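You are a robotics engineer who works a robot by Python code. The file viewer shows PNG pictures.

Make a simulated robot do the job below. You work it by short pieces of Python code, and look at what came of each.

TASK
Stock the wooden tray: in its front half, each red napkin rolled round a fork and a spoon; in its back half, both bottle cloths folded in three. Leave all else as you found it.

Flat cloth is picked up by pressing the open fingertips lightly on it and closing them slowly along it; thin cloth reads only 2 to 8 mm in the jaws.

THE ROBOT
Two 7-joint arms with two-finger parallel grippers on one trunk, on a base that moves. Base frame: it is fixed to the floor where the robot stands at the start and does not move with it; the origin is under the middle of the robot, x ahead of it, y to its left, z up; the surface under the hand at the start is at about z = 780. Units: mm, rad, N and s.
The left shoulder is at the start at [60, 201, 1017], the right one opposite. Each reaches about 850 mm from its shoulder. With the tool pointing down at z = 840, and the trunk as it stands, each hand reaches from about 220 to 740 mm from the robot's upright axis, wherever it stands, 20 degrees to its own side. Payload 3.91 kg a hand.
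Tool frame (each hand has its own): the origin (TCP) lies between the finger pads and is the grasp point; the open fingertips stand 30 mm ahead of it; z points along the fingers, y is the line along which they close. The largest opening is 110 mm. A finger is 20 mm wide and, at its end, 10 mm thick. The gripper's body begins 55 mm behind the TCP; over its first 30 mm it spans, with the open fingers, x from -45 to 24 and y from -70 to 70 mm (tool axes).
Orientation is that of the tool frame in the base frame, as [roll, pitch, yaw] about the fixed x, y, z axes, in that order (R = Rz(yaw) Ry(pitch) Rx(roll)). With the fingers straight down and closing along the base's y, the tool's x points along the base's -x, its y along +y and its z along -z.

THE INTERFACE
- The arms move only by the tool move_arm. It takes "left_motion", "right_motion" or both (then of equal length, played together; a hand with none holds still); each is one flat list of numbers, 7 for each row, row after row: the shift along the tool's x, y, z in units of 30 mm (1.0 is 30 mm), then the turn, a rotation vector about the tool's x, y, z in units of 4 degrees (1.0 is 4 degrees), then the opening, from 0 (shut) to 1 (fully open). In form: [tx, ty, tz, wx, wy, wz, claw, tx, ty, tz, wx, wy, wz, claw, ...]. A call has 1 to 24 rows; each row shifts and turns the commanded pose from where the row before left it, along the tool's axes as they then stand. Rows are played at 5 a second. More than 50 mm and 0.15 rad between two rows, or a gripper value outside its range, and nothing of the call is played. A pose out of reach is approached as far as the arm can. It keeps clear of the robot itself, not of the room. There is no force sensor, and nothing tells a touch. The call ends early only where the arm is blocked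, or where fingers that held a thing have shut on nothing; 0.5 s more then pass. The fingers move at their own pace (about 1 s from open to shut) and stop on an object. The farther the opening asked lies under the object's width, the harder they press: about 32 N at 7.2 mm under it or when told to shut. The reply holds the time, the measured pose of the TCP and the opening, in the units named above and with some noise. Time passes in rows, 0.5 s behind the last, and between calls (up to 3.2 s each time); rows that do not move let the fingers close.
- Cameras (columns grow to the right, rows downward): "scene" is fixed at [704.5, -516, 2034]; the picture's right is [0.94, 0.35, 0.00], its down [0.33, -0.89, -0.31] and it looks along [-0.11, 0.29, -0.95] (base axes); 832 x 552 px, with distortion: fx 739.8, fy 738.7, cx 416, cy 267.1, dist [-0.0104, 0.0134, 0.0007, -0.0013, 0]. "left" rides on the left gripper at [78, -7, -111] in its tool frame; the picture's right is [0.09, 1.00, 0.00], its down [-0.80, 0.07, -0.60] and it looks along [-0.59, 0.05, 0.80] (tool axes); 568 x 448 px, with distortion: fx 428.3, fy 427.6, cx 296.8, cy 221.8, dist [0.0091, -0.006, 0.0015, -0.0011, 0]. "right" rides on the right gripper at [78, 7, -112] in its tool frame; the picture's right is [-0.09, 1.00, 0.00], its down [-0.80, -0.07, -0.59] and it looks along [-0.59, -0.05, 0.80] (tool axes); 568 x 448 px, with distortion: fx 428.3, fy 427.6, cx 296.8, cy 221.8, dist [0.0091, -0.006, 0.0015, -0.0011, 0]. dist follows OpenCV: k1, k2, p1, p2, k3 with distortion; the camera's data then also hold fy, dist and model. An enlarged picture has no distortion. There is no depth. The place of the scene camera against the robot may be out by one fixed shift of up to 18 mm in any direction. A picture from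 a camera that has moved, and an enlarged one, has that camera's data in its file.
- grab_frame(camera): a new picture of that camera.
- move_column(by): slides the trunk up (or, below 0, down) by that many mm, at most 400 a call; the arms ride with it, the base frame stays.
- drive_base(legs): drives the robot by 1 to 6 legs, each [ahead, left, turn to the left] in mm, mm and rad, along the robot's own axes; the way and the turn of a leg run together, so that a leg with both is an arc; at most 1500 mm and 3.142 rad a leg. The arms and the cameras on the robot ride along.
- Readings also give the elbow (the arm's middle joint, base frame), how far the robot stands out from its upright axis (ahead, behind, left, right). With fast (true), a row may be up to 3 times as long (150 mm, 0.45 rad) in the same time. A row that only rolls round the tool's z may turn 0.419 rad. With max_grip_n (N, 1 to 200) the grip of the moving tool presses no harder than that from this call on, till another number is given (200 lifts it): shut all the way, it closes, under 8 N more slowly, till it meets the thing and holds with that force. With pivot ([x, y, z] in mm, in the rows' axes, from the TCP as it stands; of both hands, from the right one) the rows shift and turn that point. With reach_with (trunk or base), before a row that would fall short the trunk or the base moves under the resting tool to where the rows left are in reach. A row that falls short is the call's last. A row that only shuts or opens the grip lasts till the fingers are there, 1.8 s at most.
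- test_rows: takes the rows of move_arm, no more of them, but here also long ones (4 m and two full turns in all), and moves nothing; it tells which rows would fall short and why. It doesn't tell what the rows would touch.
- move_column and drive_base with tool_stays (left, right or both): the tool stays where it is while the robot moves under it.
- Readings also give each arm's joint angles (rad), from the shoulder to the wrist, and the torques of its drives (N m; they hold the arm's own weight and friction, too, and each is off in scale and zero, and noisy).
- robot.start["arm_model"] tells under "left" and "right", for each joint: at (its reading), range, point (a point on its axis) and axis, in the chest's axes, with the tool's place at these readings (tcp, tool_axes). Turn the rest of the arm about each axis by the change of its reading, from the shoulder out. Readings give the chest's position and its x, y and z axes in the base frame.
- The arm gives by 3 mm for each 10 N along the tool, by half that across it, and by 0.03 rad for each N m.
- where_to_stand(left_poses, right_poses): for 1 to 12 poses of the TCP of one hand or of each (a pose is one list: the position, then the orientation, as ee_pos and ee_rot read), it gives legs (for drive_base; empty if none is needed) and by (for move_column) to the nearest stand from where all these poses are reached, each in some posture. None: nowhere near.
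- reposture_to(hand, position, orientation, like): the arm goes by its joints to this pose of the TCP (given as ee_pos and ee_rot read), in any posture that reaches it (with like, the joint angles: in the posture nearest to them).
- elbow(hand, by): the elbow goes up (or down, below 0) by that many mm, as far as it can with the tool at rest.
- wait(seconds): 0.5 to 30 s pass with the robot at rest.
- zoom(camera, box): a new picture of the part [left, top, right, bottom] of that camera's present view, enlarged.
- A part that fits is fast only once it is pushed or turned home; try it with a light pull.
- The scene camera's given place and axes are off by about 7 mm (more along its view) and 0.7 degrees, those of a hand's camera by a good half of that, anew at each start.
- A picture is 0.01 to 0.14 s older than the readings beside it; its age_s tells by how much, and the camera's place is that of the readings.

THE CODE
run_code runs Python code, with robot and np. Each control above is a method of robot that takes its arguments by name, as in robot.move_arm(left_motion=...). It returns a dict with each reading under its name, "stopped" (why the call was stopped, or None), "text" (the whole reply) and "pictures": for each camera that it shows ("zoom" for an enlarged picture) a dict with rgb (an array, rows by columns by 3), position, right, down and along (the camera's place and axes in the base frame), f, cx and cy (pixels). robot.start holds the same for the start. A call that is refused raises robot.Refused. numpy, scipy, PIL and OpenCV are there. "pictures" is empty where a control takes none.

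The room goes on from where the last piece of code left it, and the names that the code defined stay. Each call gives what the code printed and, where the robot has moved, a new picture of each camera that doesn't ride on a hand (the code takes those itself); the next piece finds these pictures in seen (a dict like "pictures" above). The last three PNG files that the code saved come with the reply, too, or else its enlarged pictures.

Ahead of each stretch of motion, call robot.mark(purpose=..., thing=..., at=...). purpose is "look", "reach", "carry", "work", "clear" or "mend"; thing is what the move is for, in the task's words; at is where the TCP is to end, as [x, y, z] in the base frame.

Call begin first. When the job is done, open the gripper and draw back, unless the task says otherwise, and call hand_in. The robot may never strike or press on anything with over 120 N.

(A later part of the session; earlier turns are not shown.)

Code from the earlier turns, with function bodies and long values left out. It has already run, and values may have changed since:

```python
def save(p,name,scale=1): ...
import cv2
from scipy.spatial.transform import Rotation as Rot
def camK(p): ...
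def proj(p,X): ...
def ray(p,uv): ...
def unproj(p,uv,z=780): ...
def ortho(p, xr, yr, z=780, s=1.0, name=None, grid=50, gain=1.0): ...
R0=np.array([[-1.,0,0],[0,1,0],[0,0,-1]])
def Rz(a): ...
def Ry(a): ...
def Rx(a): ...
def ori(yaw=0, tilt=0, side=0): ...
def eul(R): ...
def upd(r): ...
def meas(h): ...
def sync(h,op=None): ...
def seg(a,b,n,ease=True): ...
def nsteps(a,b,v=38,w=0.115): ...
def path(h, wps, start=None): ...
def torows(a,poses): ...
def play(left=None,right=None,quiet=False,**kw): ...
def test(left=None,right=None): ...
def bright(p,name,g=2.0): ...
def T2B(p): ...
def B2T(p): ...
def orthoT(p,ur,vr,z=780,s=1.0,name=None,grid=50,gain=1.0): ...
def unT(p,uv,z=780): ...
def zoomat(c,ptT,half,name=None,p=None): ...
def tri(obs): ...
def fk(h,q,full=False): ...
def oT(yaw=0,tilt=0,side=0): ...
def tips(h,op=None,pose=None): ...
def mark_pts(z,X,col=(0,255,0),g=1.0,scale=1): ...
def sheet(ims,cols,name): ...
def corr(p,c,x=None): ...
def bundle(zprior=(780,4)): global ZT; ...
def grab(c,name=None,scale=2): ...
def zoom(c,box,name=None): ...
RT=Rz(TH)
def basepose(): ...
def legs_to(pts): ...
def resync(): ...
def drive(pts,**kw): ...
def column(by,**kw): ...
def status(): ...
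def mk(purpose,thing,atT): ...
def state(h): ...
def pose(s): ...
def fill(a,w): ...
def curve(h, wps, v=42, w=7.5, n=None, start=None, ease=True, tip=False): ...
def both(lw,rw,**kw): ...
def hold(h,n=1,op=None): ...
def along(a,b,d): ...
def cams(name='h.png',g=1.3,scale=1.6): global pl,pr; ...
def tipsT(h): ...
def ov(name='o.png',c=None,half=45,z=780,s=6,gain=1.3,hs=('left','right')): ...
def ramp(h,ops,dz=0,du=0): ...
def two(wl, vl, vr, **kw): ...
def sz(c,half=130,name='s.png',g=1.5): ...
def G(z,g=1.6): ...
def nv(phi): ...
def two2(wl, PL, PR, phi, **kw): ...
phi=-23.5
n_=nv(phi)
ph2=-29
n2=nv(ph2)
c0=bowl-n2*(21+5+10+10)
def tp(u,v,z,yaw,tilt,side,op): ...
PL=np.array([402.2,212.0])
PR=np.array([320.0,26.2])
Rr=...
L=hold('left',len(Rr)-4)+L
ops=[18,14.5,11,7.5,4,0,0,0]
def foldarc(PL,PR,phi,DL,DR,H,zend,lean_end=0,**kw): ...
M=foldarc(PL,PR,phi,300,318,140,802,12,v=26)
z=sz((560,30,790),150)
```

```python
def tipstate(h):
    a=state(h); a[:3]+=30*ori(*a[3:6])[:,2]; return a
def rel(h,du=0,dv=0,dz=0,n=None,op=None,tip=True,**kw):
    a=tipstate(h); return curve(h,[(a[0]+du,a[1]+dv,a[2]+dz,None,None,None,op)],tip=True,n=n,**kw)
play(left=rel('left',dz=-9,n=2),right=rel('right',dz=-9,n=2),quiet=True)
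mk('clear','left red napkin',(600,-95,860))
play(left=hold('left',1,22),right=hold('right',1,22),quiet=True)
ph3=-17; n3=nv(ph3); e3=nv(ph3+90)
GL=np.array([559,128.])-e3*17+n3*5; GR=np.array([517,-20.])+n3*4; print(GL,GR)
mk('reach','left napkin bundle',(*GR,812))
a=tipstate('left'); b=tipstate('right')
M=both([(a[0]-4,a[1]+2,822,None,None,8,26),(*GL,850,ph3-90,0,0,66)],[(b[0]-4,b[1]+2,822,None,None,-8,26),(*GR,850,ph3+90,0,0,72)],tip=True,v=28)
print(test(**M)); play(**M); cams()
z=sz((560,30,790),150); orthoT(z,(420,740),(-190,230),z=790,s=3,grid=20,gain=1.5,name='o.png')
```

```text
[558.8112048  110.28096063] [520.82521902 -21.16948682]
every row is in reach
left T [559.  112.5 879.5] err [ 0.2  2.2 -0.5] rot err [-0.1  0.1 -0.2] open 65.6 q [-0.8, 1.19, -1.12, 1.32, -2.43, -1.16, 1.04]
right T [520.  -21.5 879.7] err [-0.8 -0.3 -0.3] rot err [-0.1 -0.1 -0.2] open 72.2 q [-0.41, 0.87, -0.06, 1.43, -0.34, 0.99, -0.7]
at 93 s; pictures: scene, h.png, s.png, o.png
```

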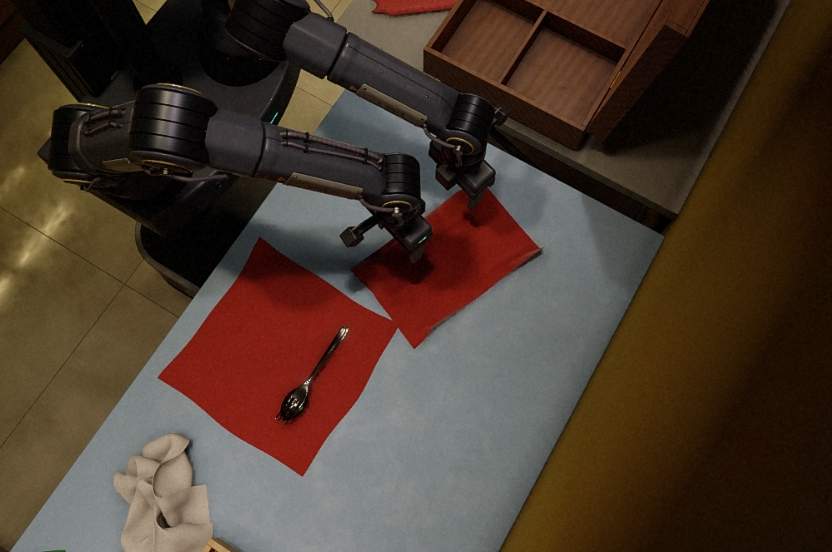

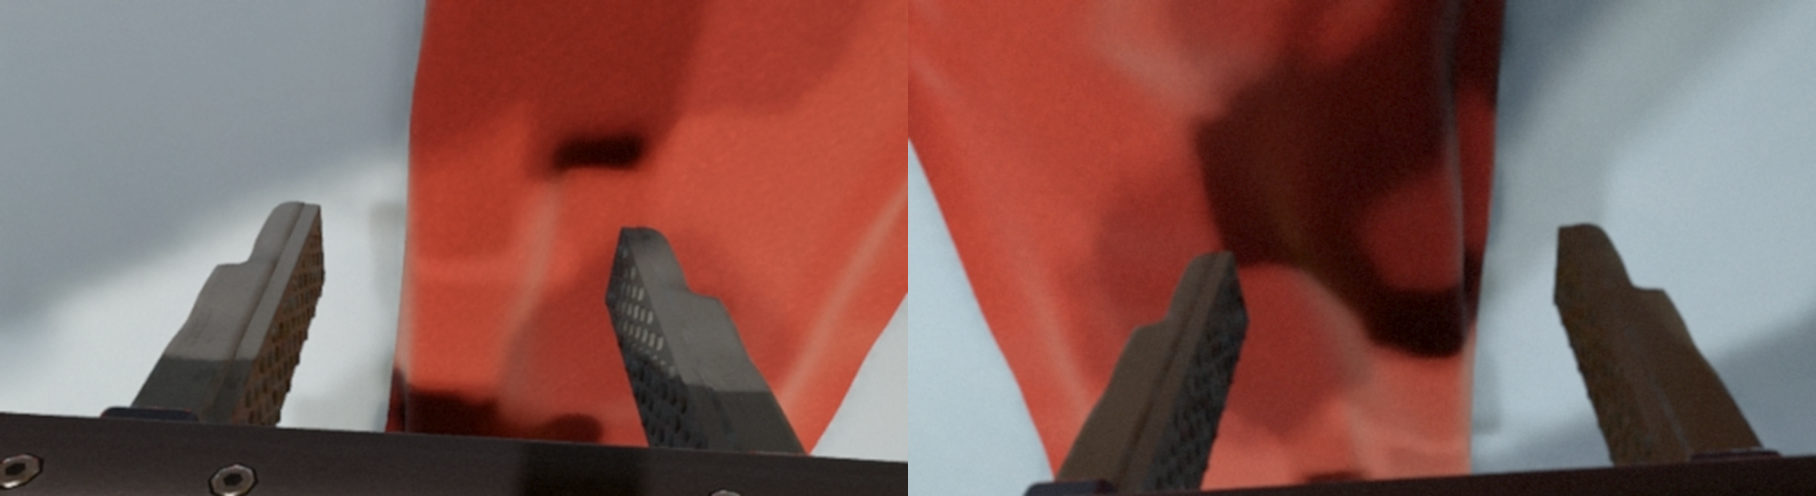

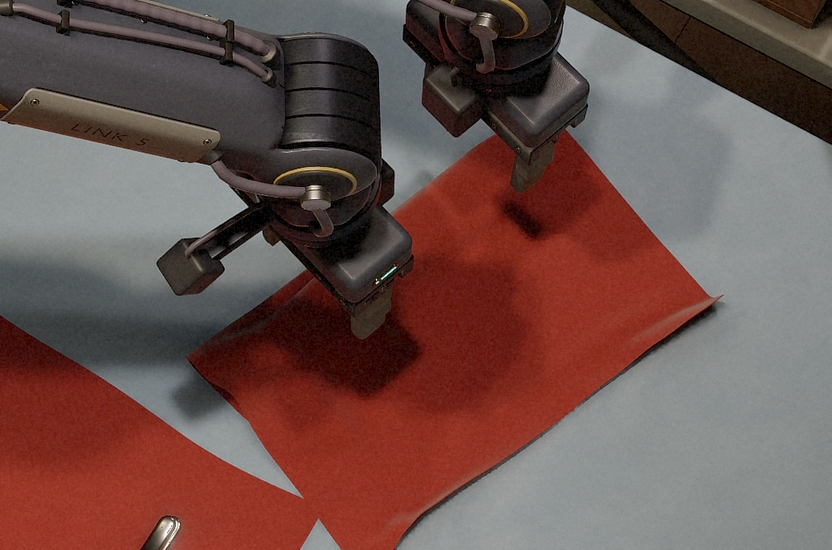

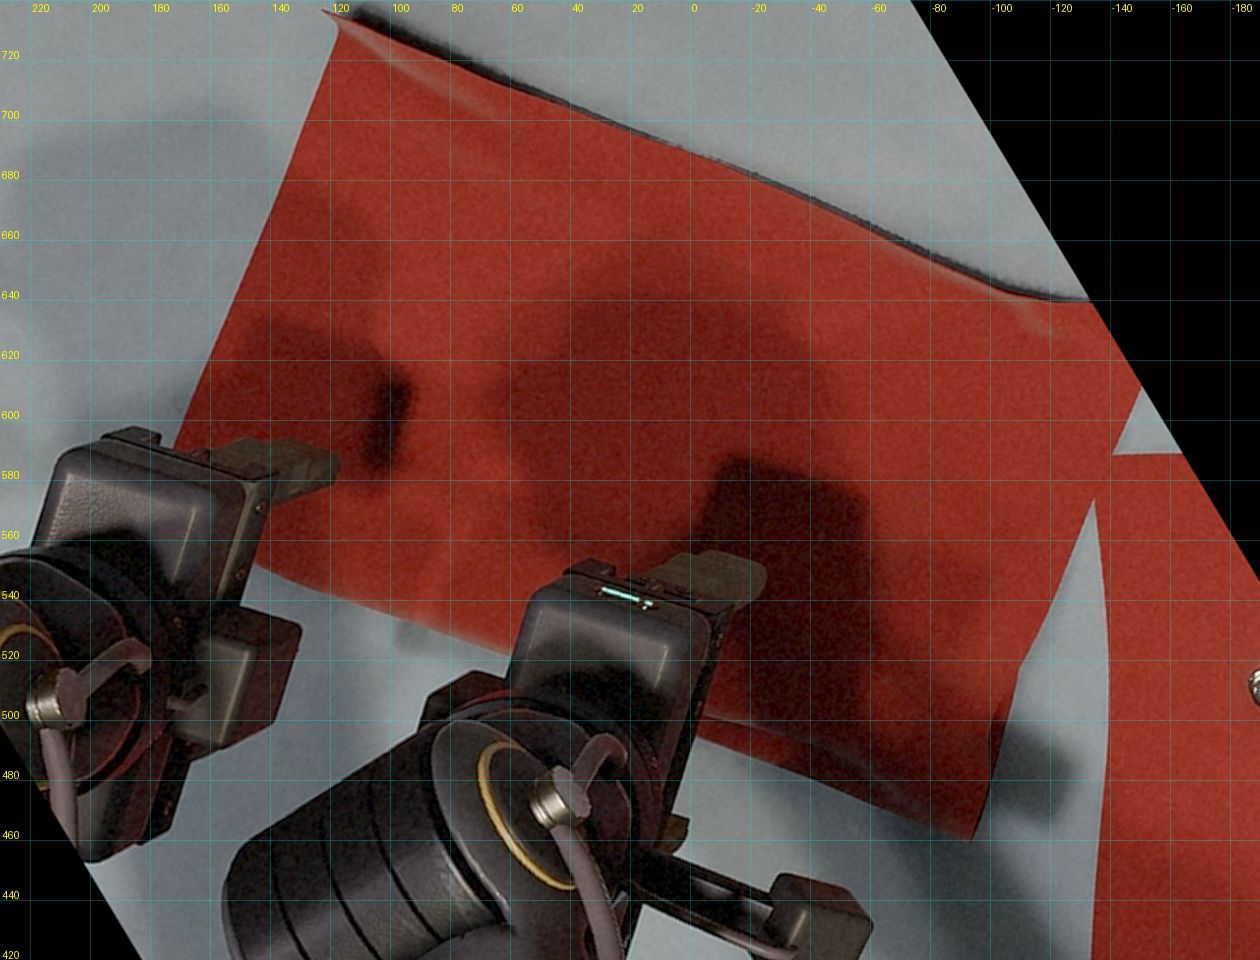

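```python
GL=GL+np.array([0,-2.]); GR=GR-n3*3
play(**both([(*GL,782.8,None,None,None,62)],[(*GR,782.8,None,None,None,74)],tip=True,v=18))
cams('h0.png')
play(left=hold('left',1,0),right=hold('right',1,0),max_grip_n=6)
play(left=hold('left',4,0),right=hold('right',4,0))
cams()
z=sz((560,30,790),150)
```

```text
left T [559.2 110.5 812. ] err [ 0.3  2.2 -0.8] rot err [-0.   0.2  0.2] open 62.6 q [-0.75, 1.3, -1.05, 1.34, -2.36, -1.04, 1.02]
right T [517.4 -20.4 812.3] err [-0.5 -0.1 -0.5] rot err [-0.1 -0.1 -0.2] open 72.2 q [-0.38, 0.99, -0.08, 1.47, -0.36, 0.84, -0.68]
left T [558.9 110.1 812.9] err [0.1 1.9 0.1] rot err [0.1 0.2 0.1] open 9.1 q [-0.75, 1.3, -1.05, 1.34, -2.36, -1.04, 1.02]
right T [517.7 -20.7 812.3] err [-0.3 -0.4 -0.5] rot err [ 0.  -0.2 -0.2] open 21.7 q [-0.38, 0.99, -0.08, 1.47, -0.36, 0.83, -0.68]
left T [558.5 110.2 813.5] err [-0.3  1.9  0.7] rot err [ 0.1  0.5 -0. ] open 7.8 q [-0.75, 1.3, -1.06, 1.34, -2.36, -1.04, 1.02]
right T [517.4 -20.6 812.6] err [-0.6 -0.3 -0.2] rot err [-0.1 -0.3 -0.4] open 20.6 q [-0.38, 0.99, -0.08, 1.47, -0.36, 0.83, -0.67]
at 102 s; pictures: scene, h0.png, h.png, s.png
```

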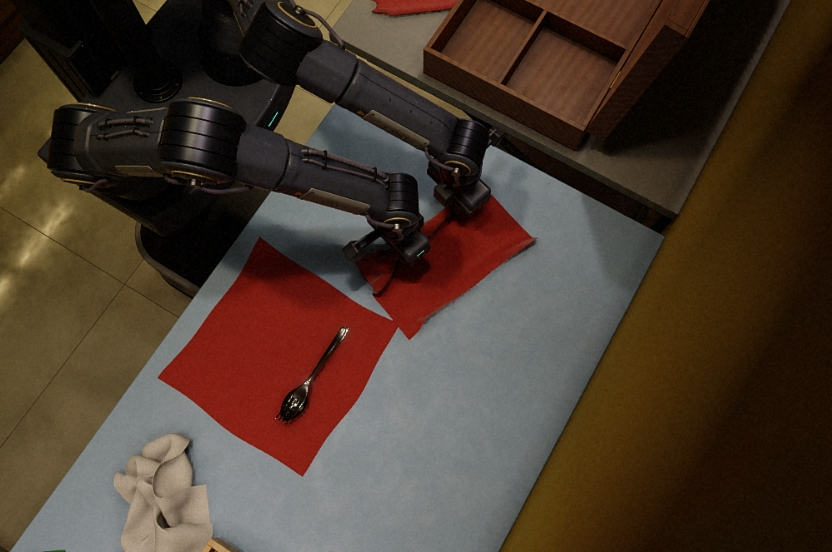

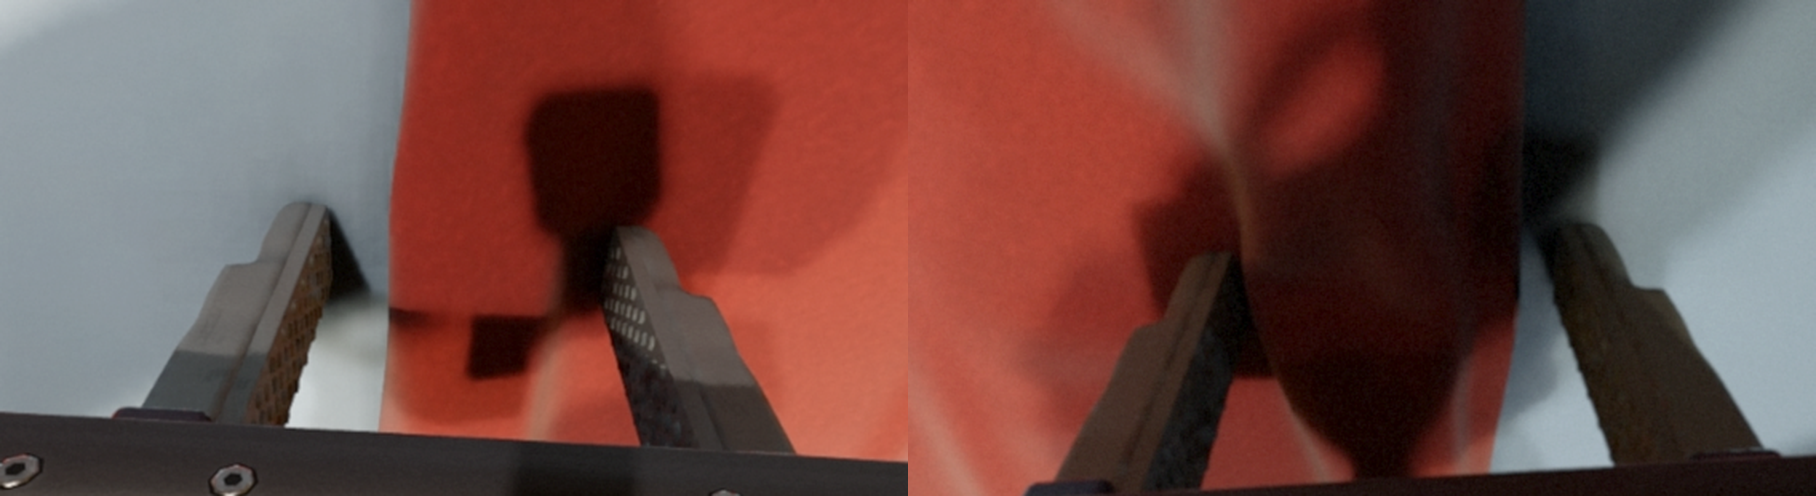

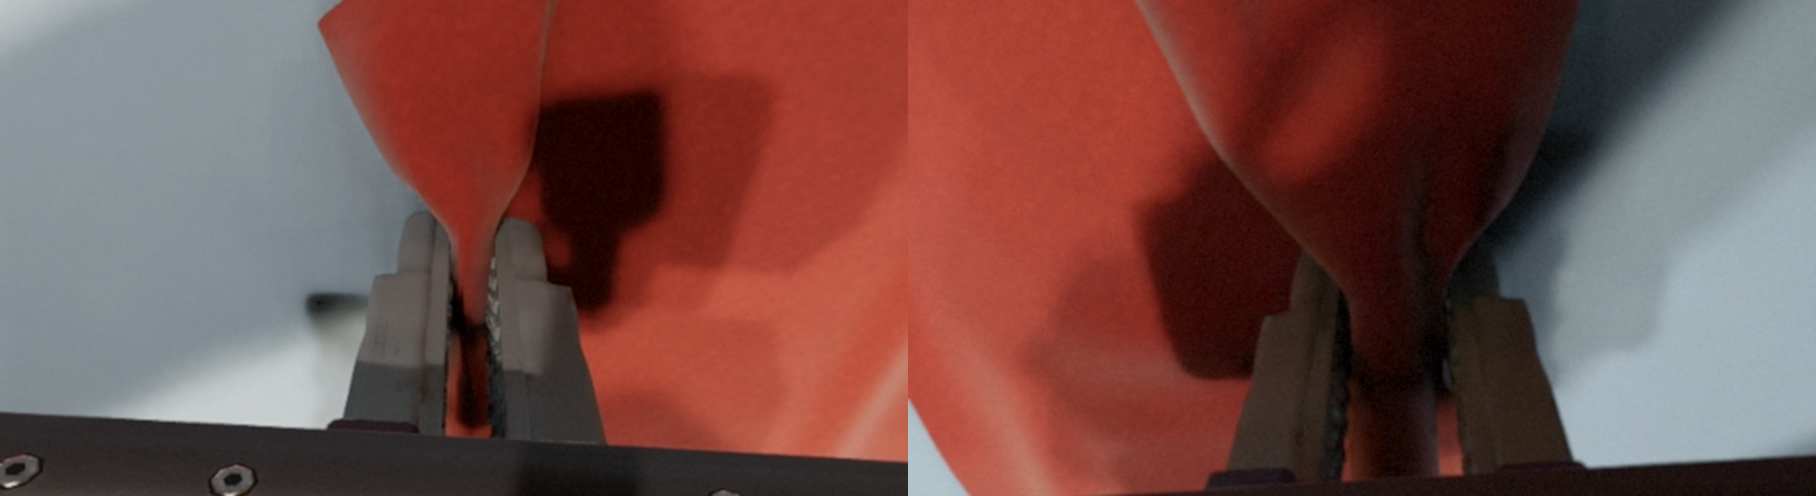

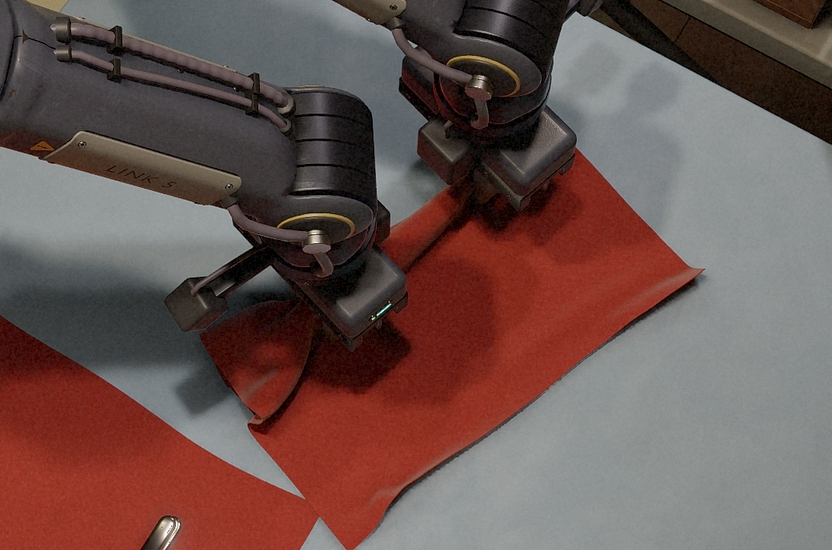

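```python
def rigid(wps,**kw):
    # wps: (u,v,z,phi,lean) of the middle between the two hands' tips
    a=tipstate('left'); b=tipstate('right'); C=(a[:3]+b[:3])/2; p0=a[3]+90 if a[3]<0 else a[3]-270
    off=Rz(-p0)@(a[:3]-C); dl=a[5]; L=[];Rr=[]
    W=[np.array([*C,p0,a[5]])]
    for w in wps: W.append(np.array([W[-1][i] if (i>=len(w) or w[i] is None) else w[i] for i in range(5)],float))
    W=np.array(W); st=np.r_[W[0,:3],W[0,3],0,W[0,4],0]
    cs=curve('left',[(w[0],w[1],w[2],w[3],0,w[4],0) for w in W[1:]],start=st,**kw)
    for p,R,o in cs:
        c=B2T(p); y,t,s=Rot.from_matrix(RT.T@R@R0.T).as_euler('ZYX',degrees=True); d=Rz(y)@off
        L.append(tp(*(c+d),y-90,a[4],s,a[6])); Rr.append(tp(*(c-d),y+90+(b[3]-90-p0),b[4],-s,b[6]))
    return dict(left=L,right=Rr)
mk('work','left red napkin',(375,-10,975))
M=rigid([(530,47,830,-15),(450,55,905,-6),(385,58,945,0)],v=26)
print(len(M['left']),test(**M)); play(**M); cams()
z=sz((400,60,880),170)
```

```text
11 every row is in reach
left T [385.7 127.7 974. ] err [-0.   2.3 -1. ] rot err [ 0.2  0.4 -0.2] open 7.7 q [-1.38, 0.91, -1.48, 1.91, -2.54, -1.18, 1.28]
right T [383.5  -9.6 974. ] err [-0.7 -0.1 -1. ] rot err [-0.3 -0.  -0.1] open 20.4 q [-0.56, 0.48, 0.06, 1.81, -0.36, 1.09, -0.75]
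at 105 s; pictures: scene, h.png, s.png
```

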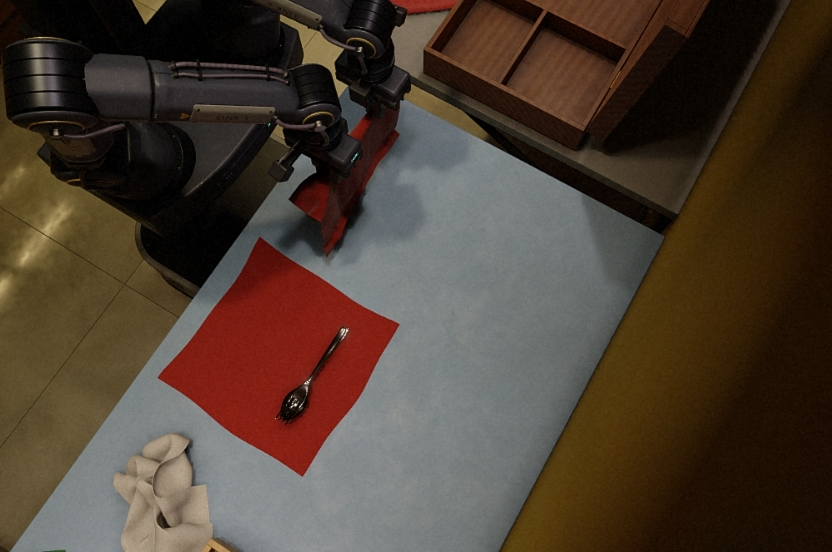

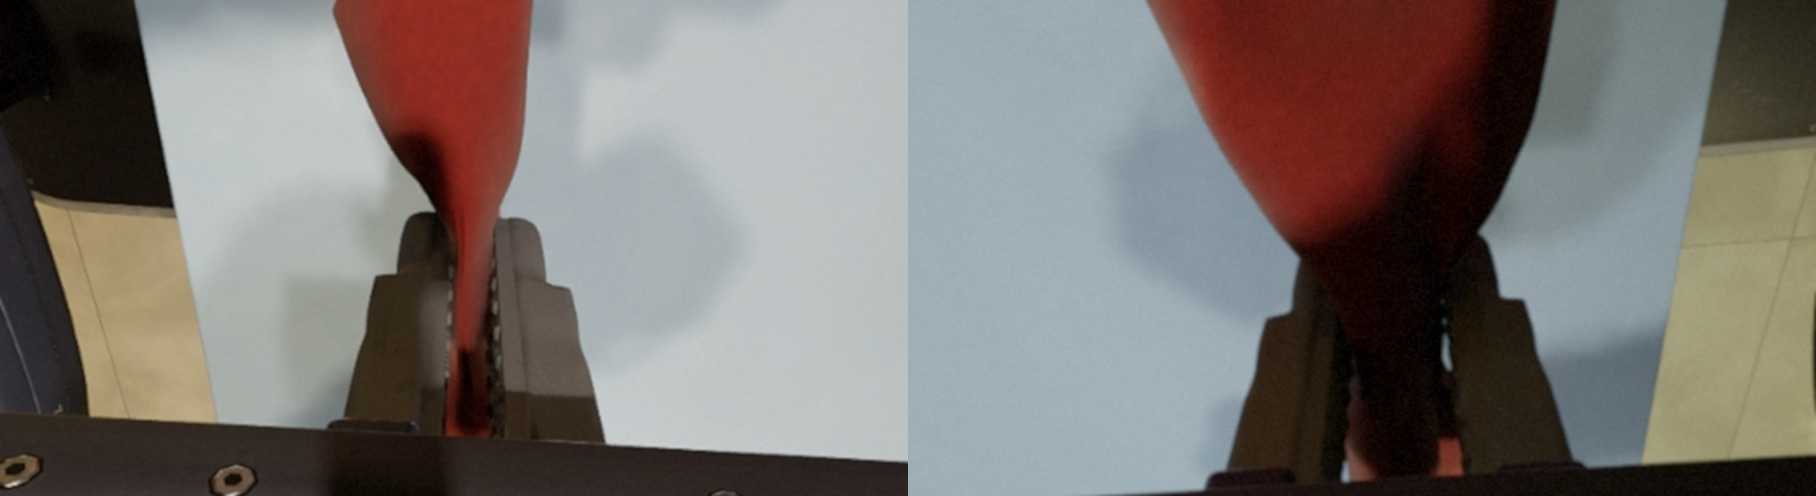

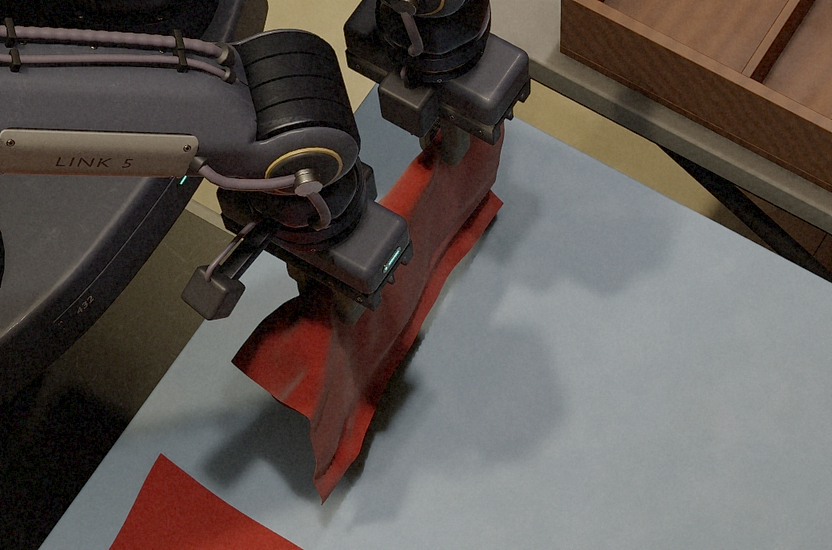

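```python
mk('work','left red napkin',(540,-10,822))
M=rigid([(420,58,928,0,5),(500,58,850,0,18),(555,58,806,0,28),(570,58,797,0,30)],v=24)
print(len(M['left']),test(**M)); play(**M); cams()
z=sz((520,60,800),150)
```

```text
12 every row is in reach
left T [555.1 128.1 822.6] err [-0.6  2.6 -0.4] rot err [ 0.2  0.4 -0.3] open 7.6 q [-0.79, 1.04, -0.82, 1.81, -1.92, -0.2, 0.72]
right T [553.5  -9.4 822.4] err [-0.8  0.  -0.6] rot err [-0.1  0.1 -0.3] open 20.0 q [-0.71, 1.0, -0.44, 1.71, -0.83, 0.23, -0.36]
at 108 s; pictures: scene, h.png, s.png
```

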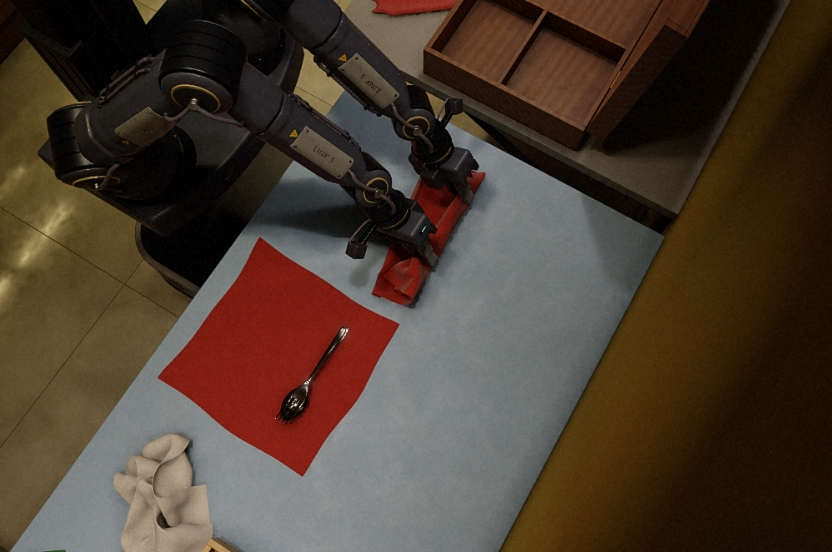

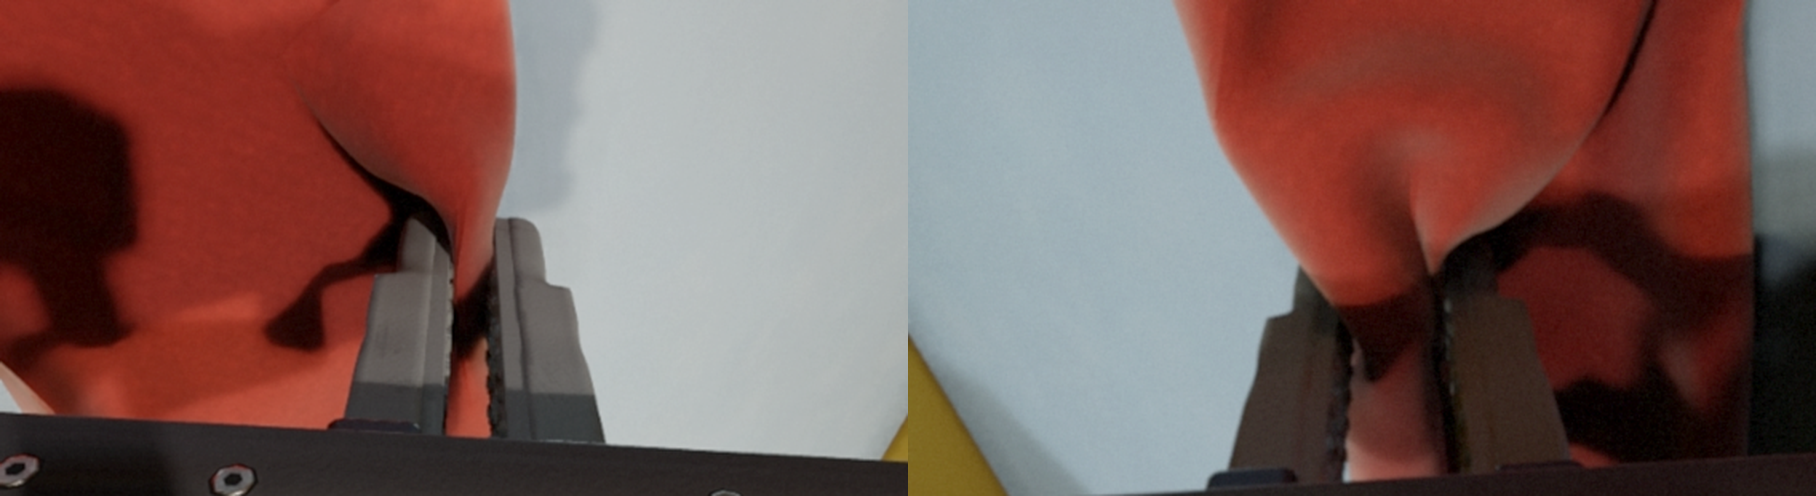

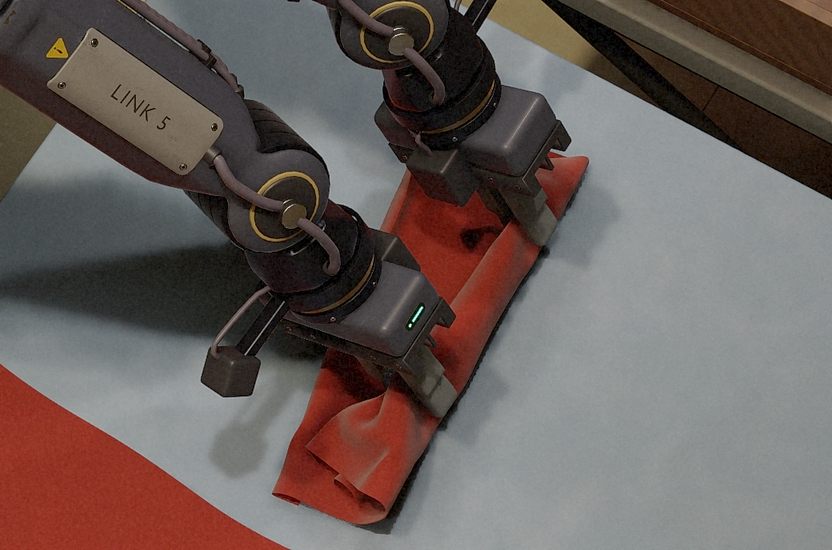

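```python
p=grab('scene'); z=zoomat('scene',(530,50,790),130,p=p); orthoT(z,(420,620),(-120,230),z=785,s=4,grid=20,gain=1.6,name='o.png')
z1=zoomat('scene',(520,-60,790),50,p=p); z2=zoomat('scene',(520,160,790),70,p=p)
sheet([G(z1),G(z2)],2,'s.png')
orthoT(grab('left'),(420,620),(30,260),z=783,s=4,grid=20,gain=1.6,name='o2.png')
```

```text
at 108 s; pictures: o.png, s.png, o2.png
```

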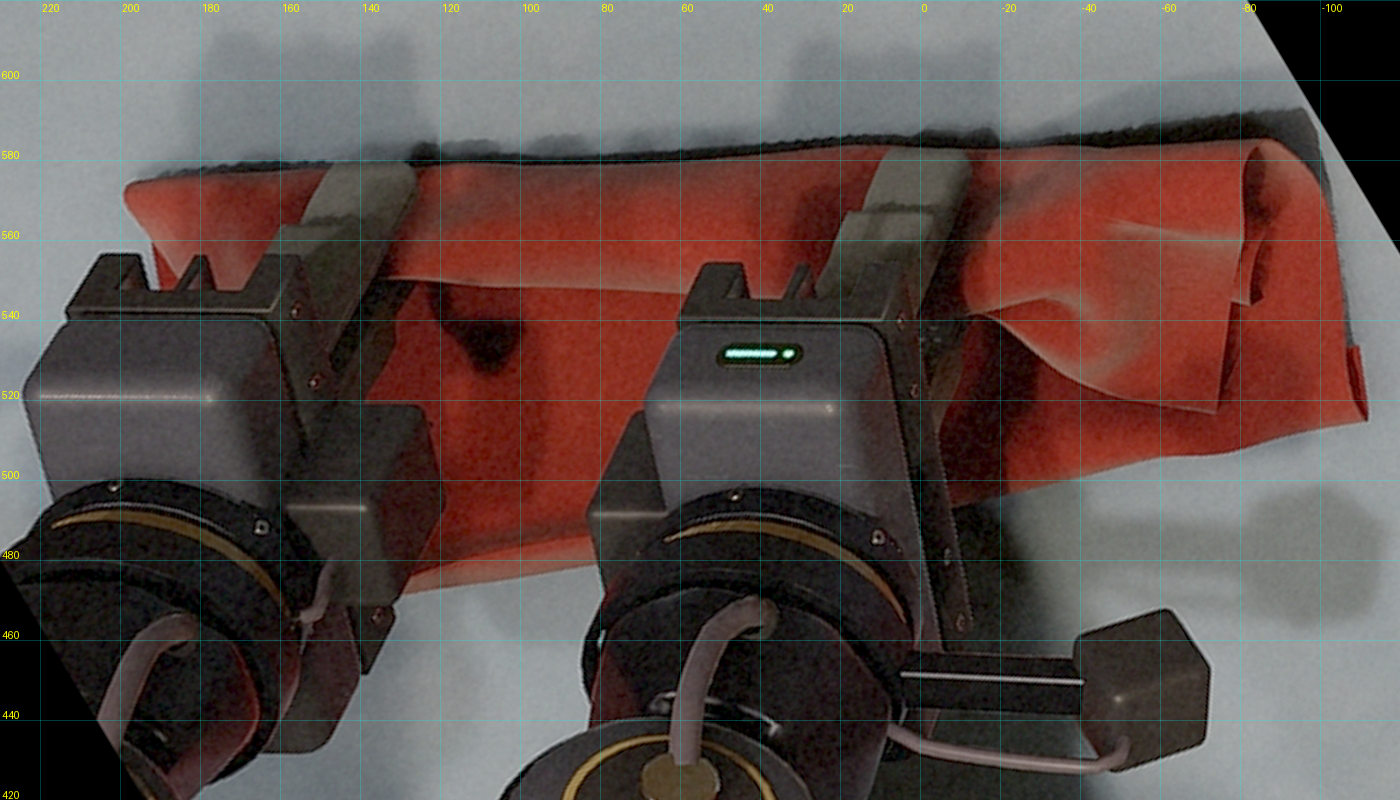

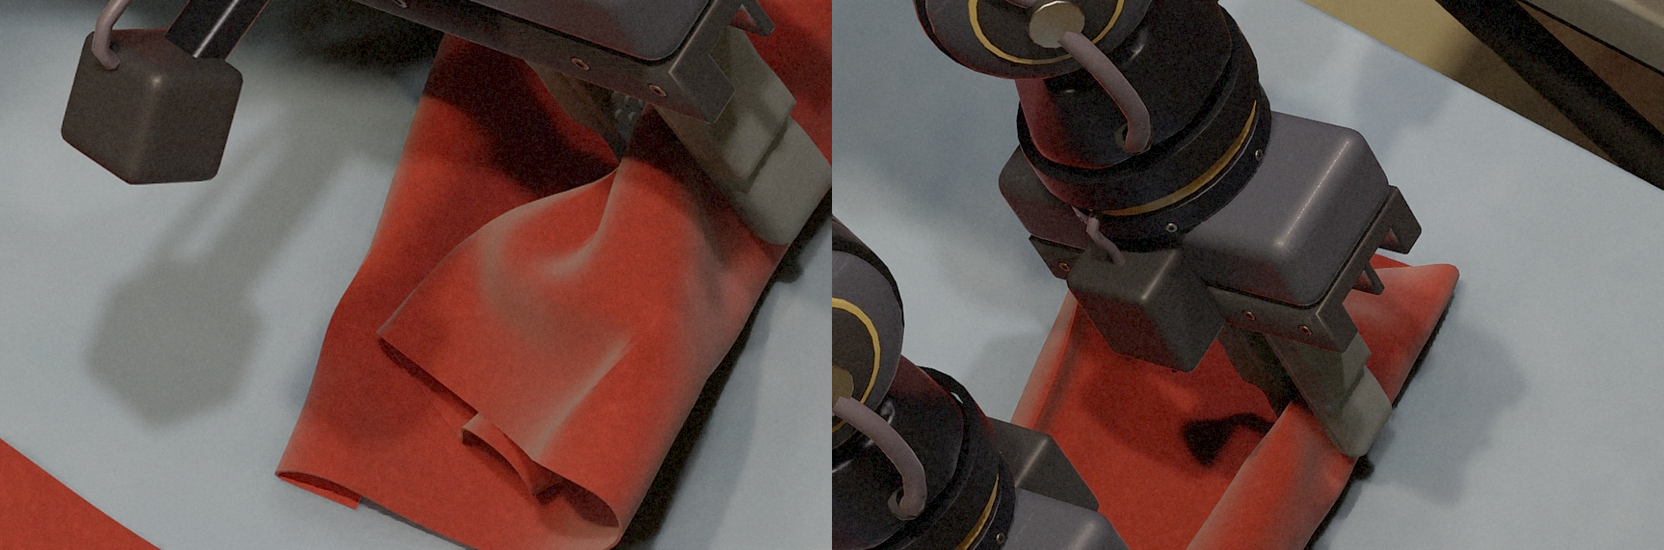

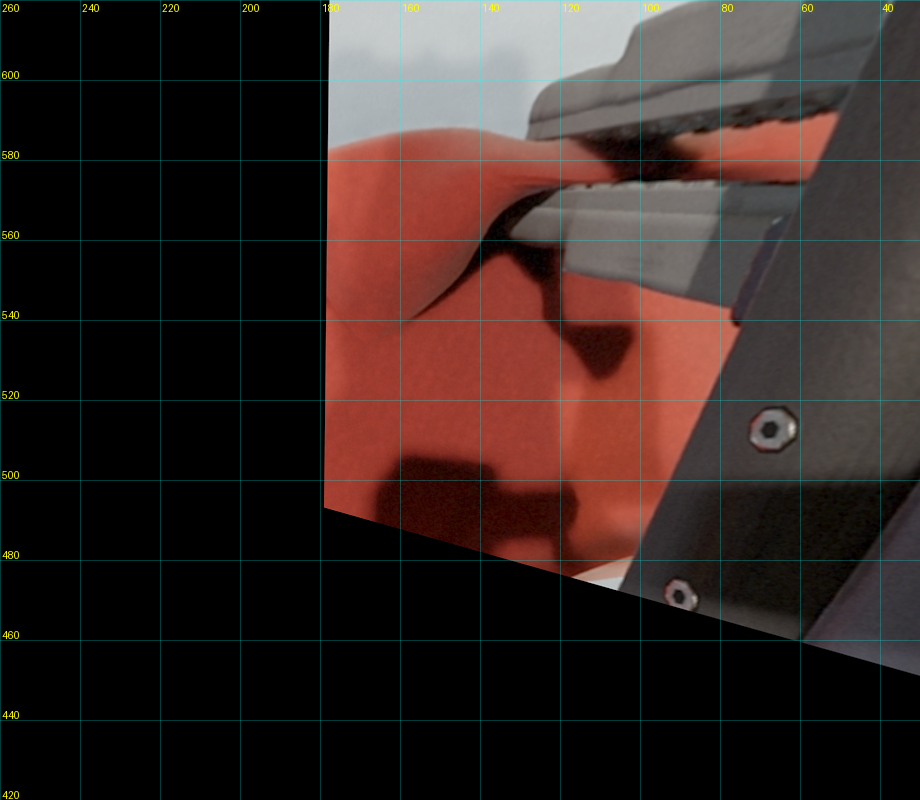

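```python
mk('clear','left red napkin',(510,-10,880))
a=tipstate('left'); b=tipstate('right')
M=both([(a[0]+2,a[1],799,None,None,35,32)],[(b[0]+2,b[1],802,None,None,-35,46)],tip=True,n=3)
for h in M: M[h]+=[M[h][-1]]*3
play(**M,max_grip_n=200,quiet=True); cams('h0.png')
M=both([(a[0]-14,a[1]+3,825,None,None,30),(a[0]-45,a[1]+15,860,None,None,15)],[(b[0]-14,b[1]-3,828,None,None,-30),(b[0]-45,b[1]-15,862,None,None,-15)],tip=True,v=14)
play(**M); cams()
z=zoomat('scene',(530,50,790),130,p=grab('scene')); orthoT(z,(420,620),(-120,230),z=785,s=4,grid=20,gain=1.6,name='o.png')
```

```text
left T [518.  142.  888.5] err [ 0.   1.6 -0.5] rot err [0.1 0.2 0.3] open 31.9 q [-1.01, 1.09, -1.24, 1.75, -2.22, -0.79, 1.07]
right T [515.8 -24.3 890.2] err [-0.7  0.2 -0.8] rot err [0.2 0.2 0.2] open 46.1 q [-0.46, 0.75, -0.07, 1.66, -0.59, 0.7, -0.76]
at 111 s; pictures: scene, h0.png, h.png, o.png
```

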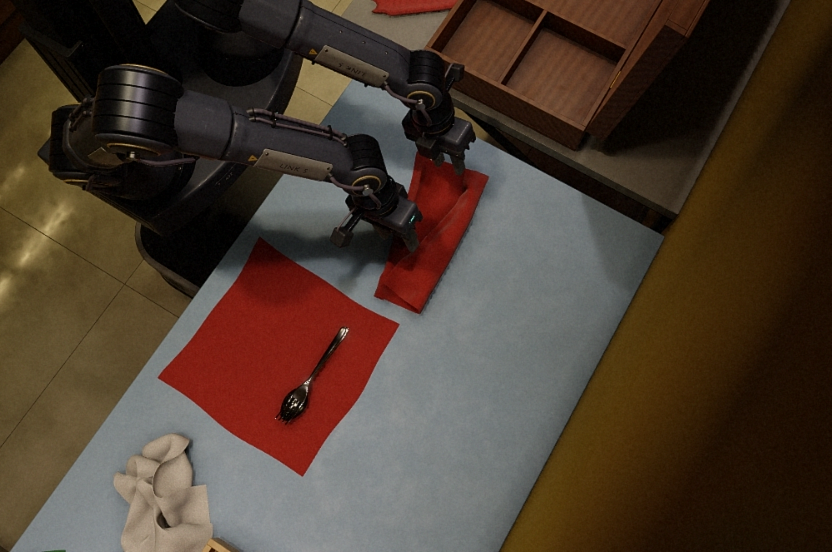

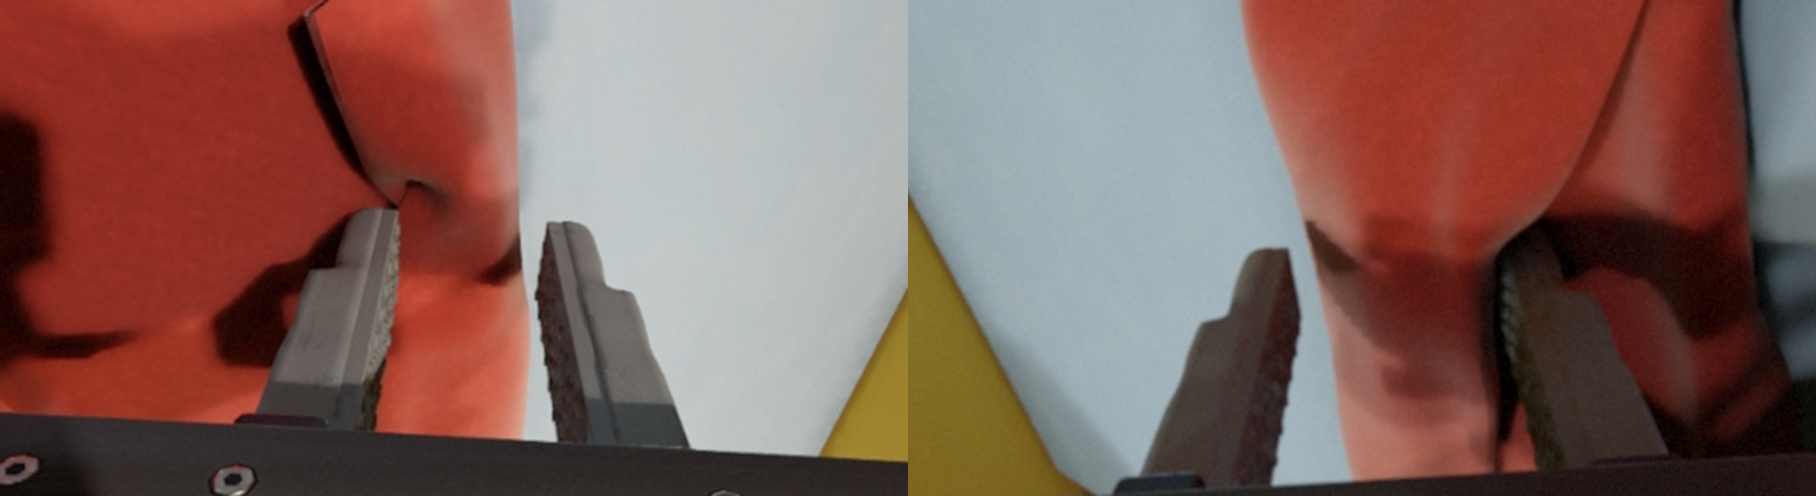

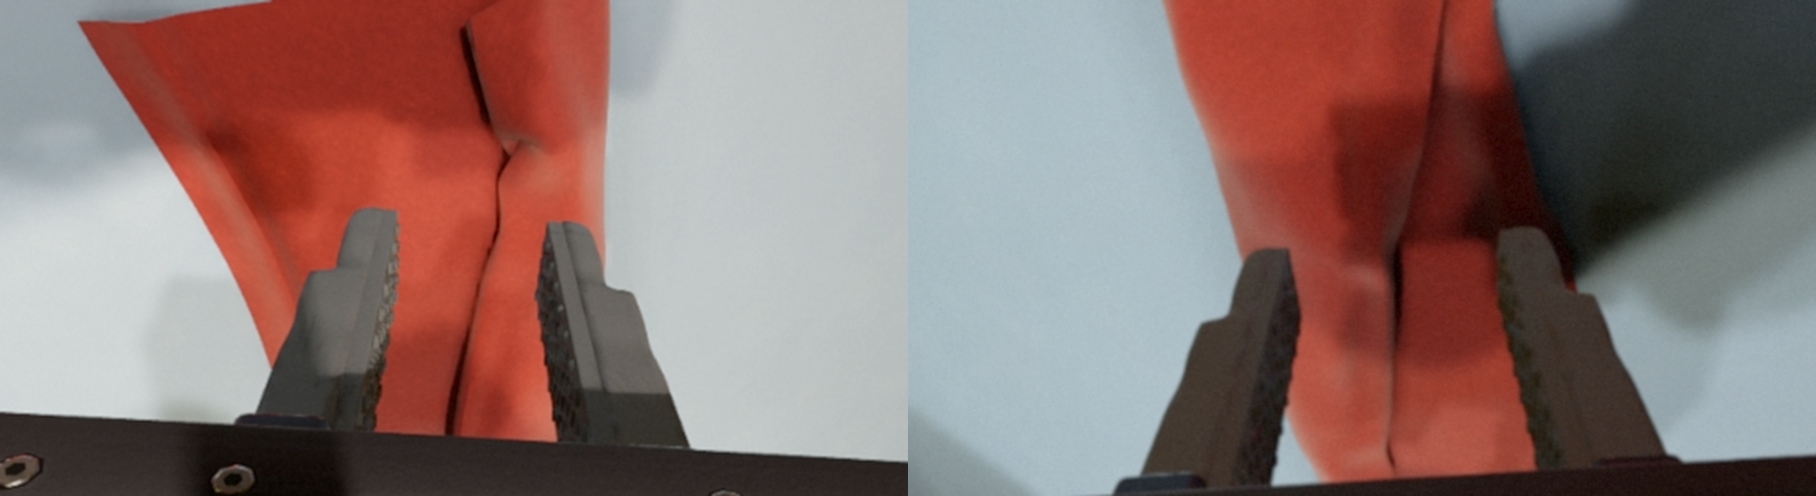

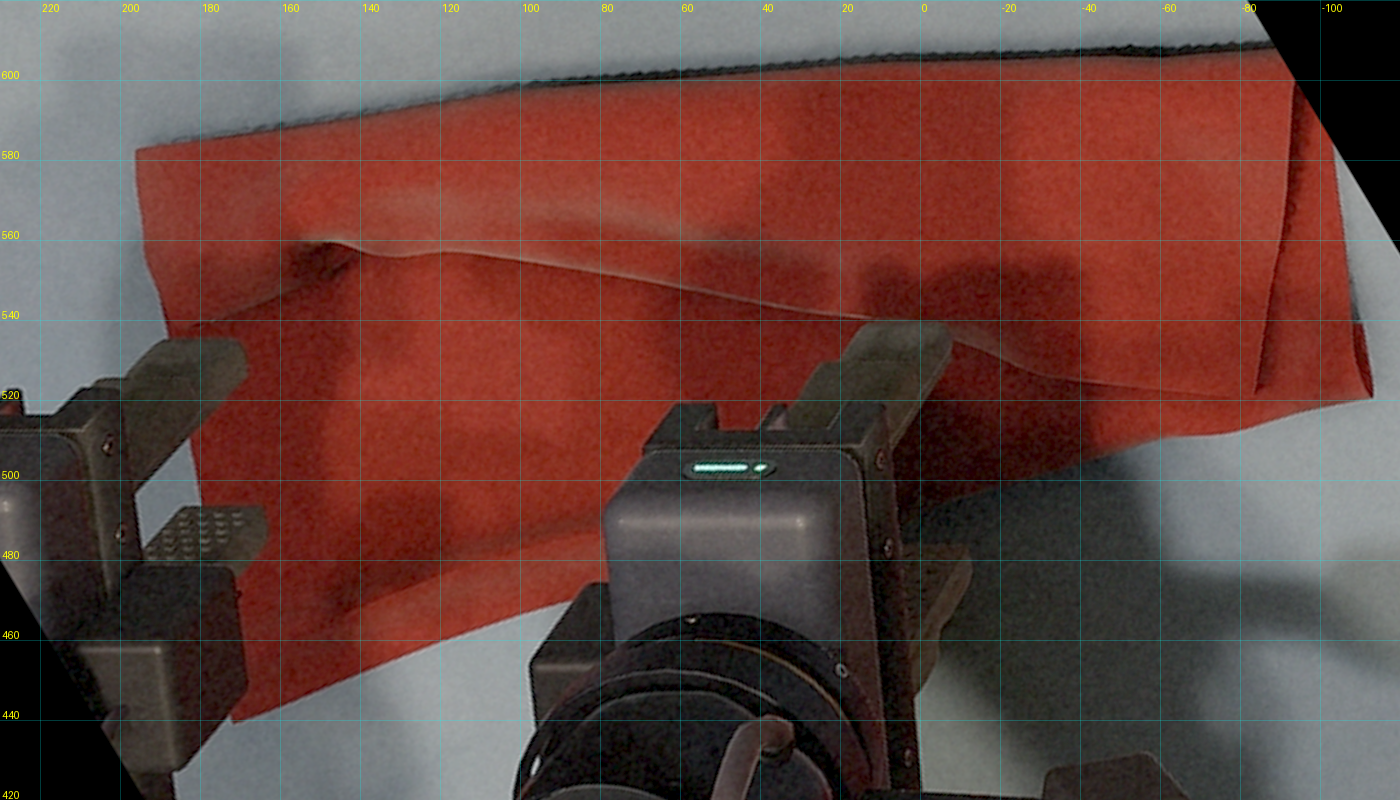

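```python
def enh(z,lo=1,hi=99.5,sig=1.2):
    a=z['rgb'].astype(np.float32); red=(a[...,0]>1.7*a[...,1])&(a[...,0]>25)
    r=cv2.GaussianBlur(a[...,0]+a[...,1],(0,0),sig); l,h=np.percentile(r[red],[lo,hi])
    g=np.clip((r-l)/(h-l),0,1)*255; out=np.stack([g,g,g],-1); out[~red]=a[~red]*np.array([.4,.6,.9]); q=dict(z); q['rgb']=out.astype(np.uint8); return q
p=grab('scene'); z=zoomat('scene',(550,40,790),110,p=p)
orthoT(enh(z),(420,630),(-130,220),z=788,s=4,grid=20,name='o.png')
pl=grab('left'); pr=grab('right')
sheet([orthoT(enh(pl),(430,630),(20,230),z=788,s=4,grid=20),orthoT(enh(pr),(430,630),(-120,90),z=788,s=4,grid=20)],2,'o2.png')
z1=zoomat('scene',(560,-60,790),55,p=p); z2=zoomat('scene',(550,150,790),55,p=p)
sheet([G(z1),G(z2)],2,'s.png')
```

```text
at 111 s; pictures: o.png, o2.png, s.png
```

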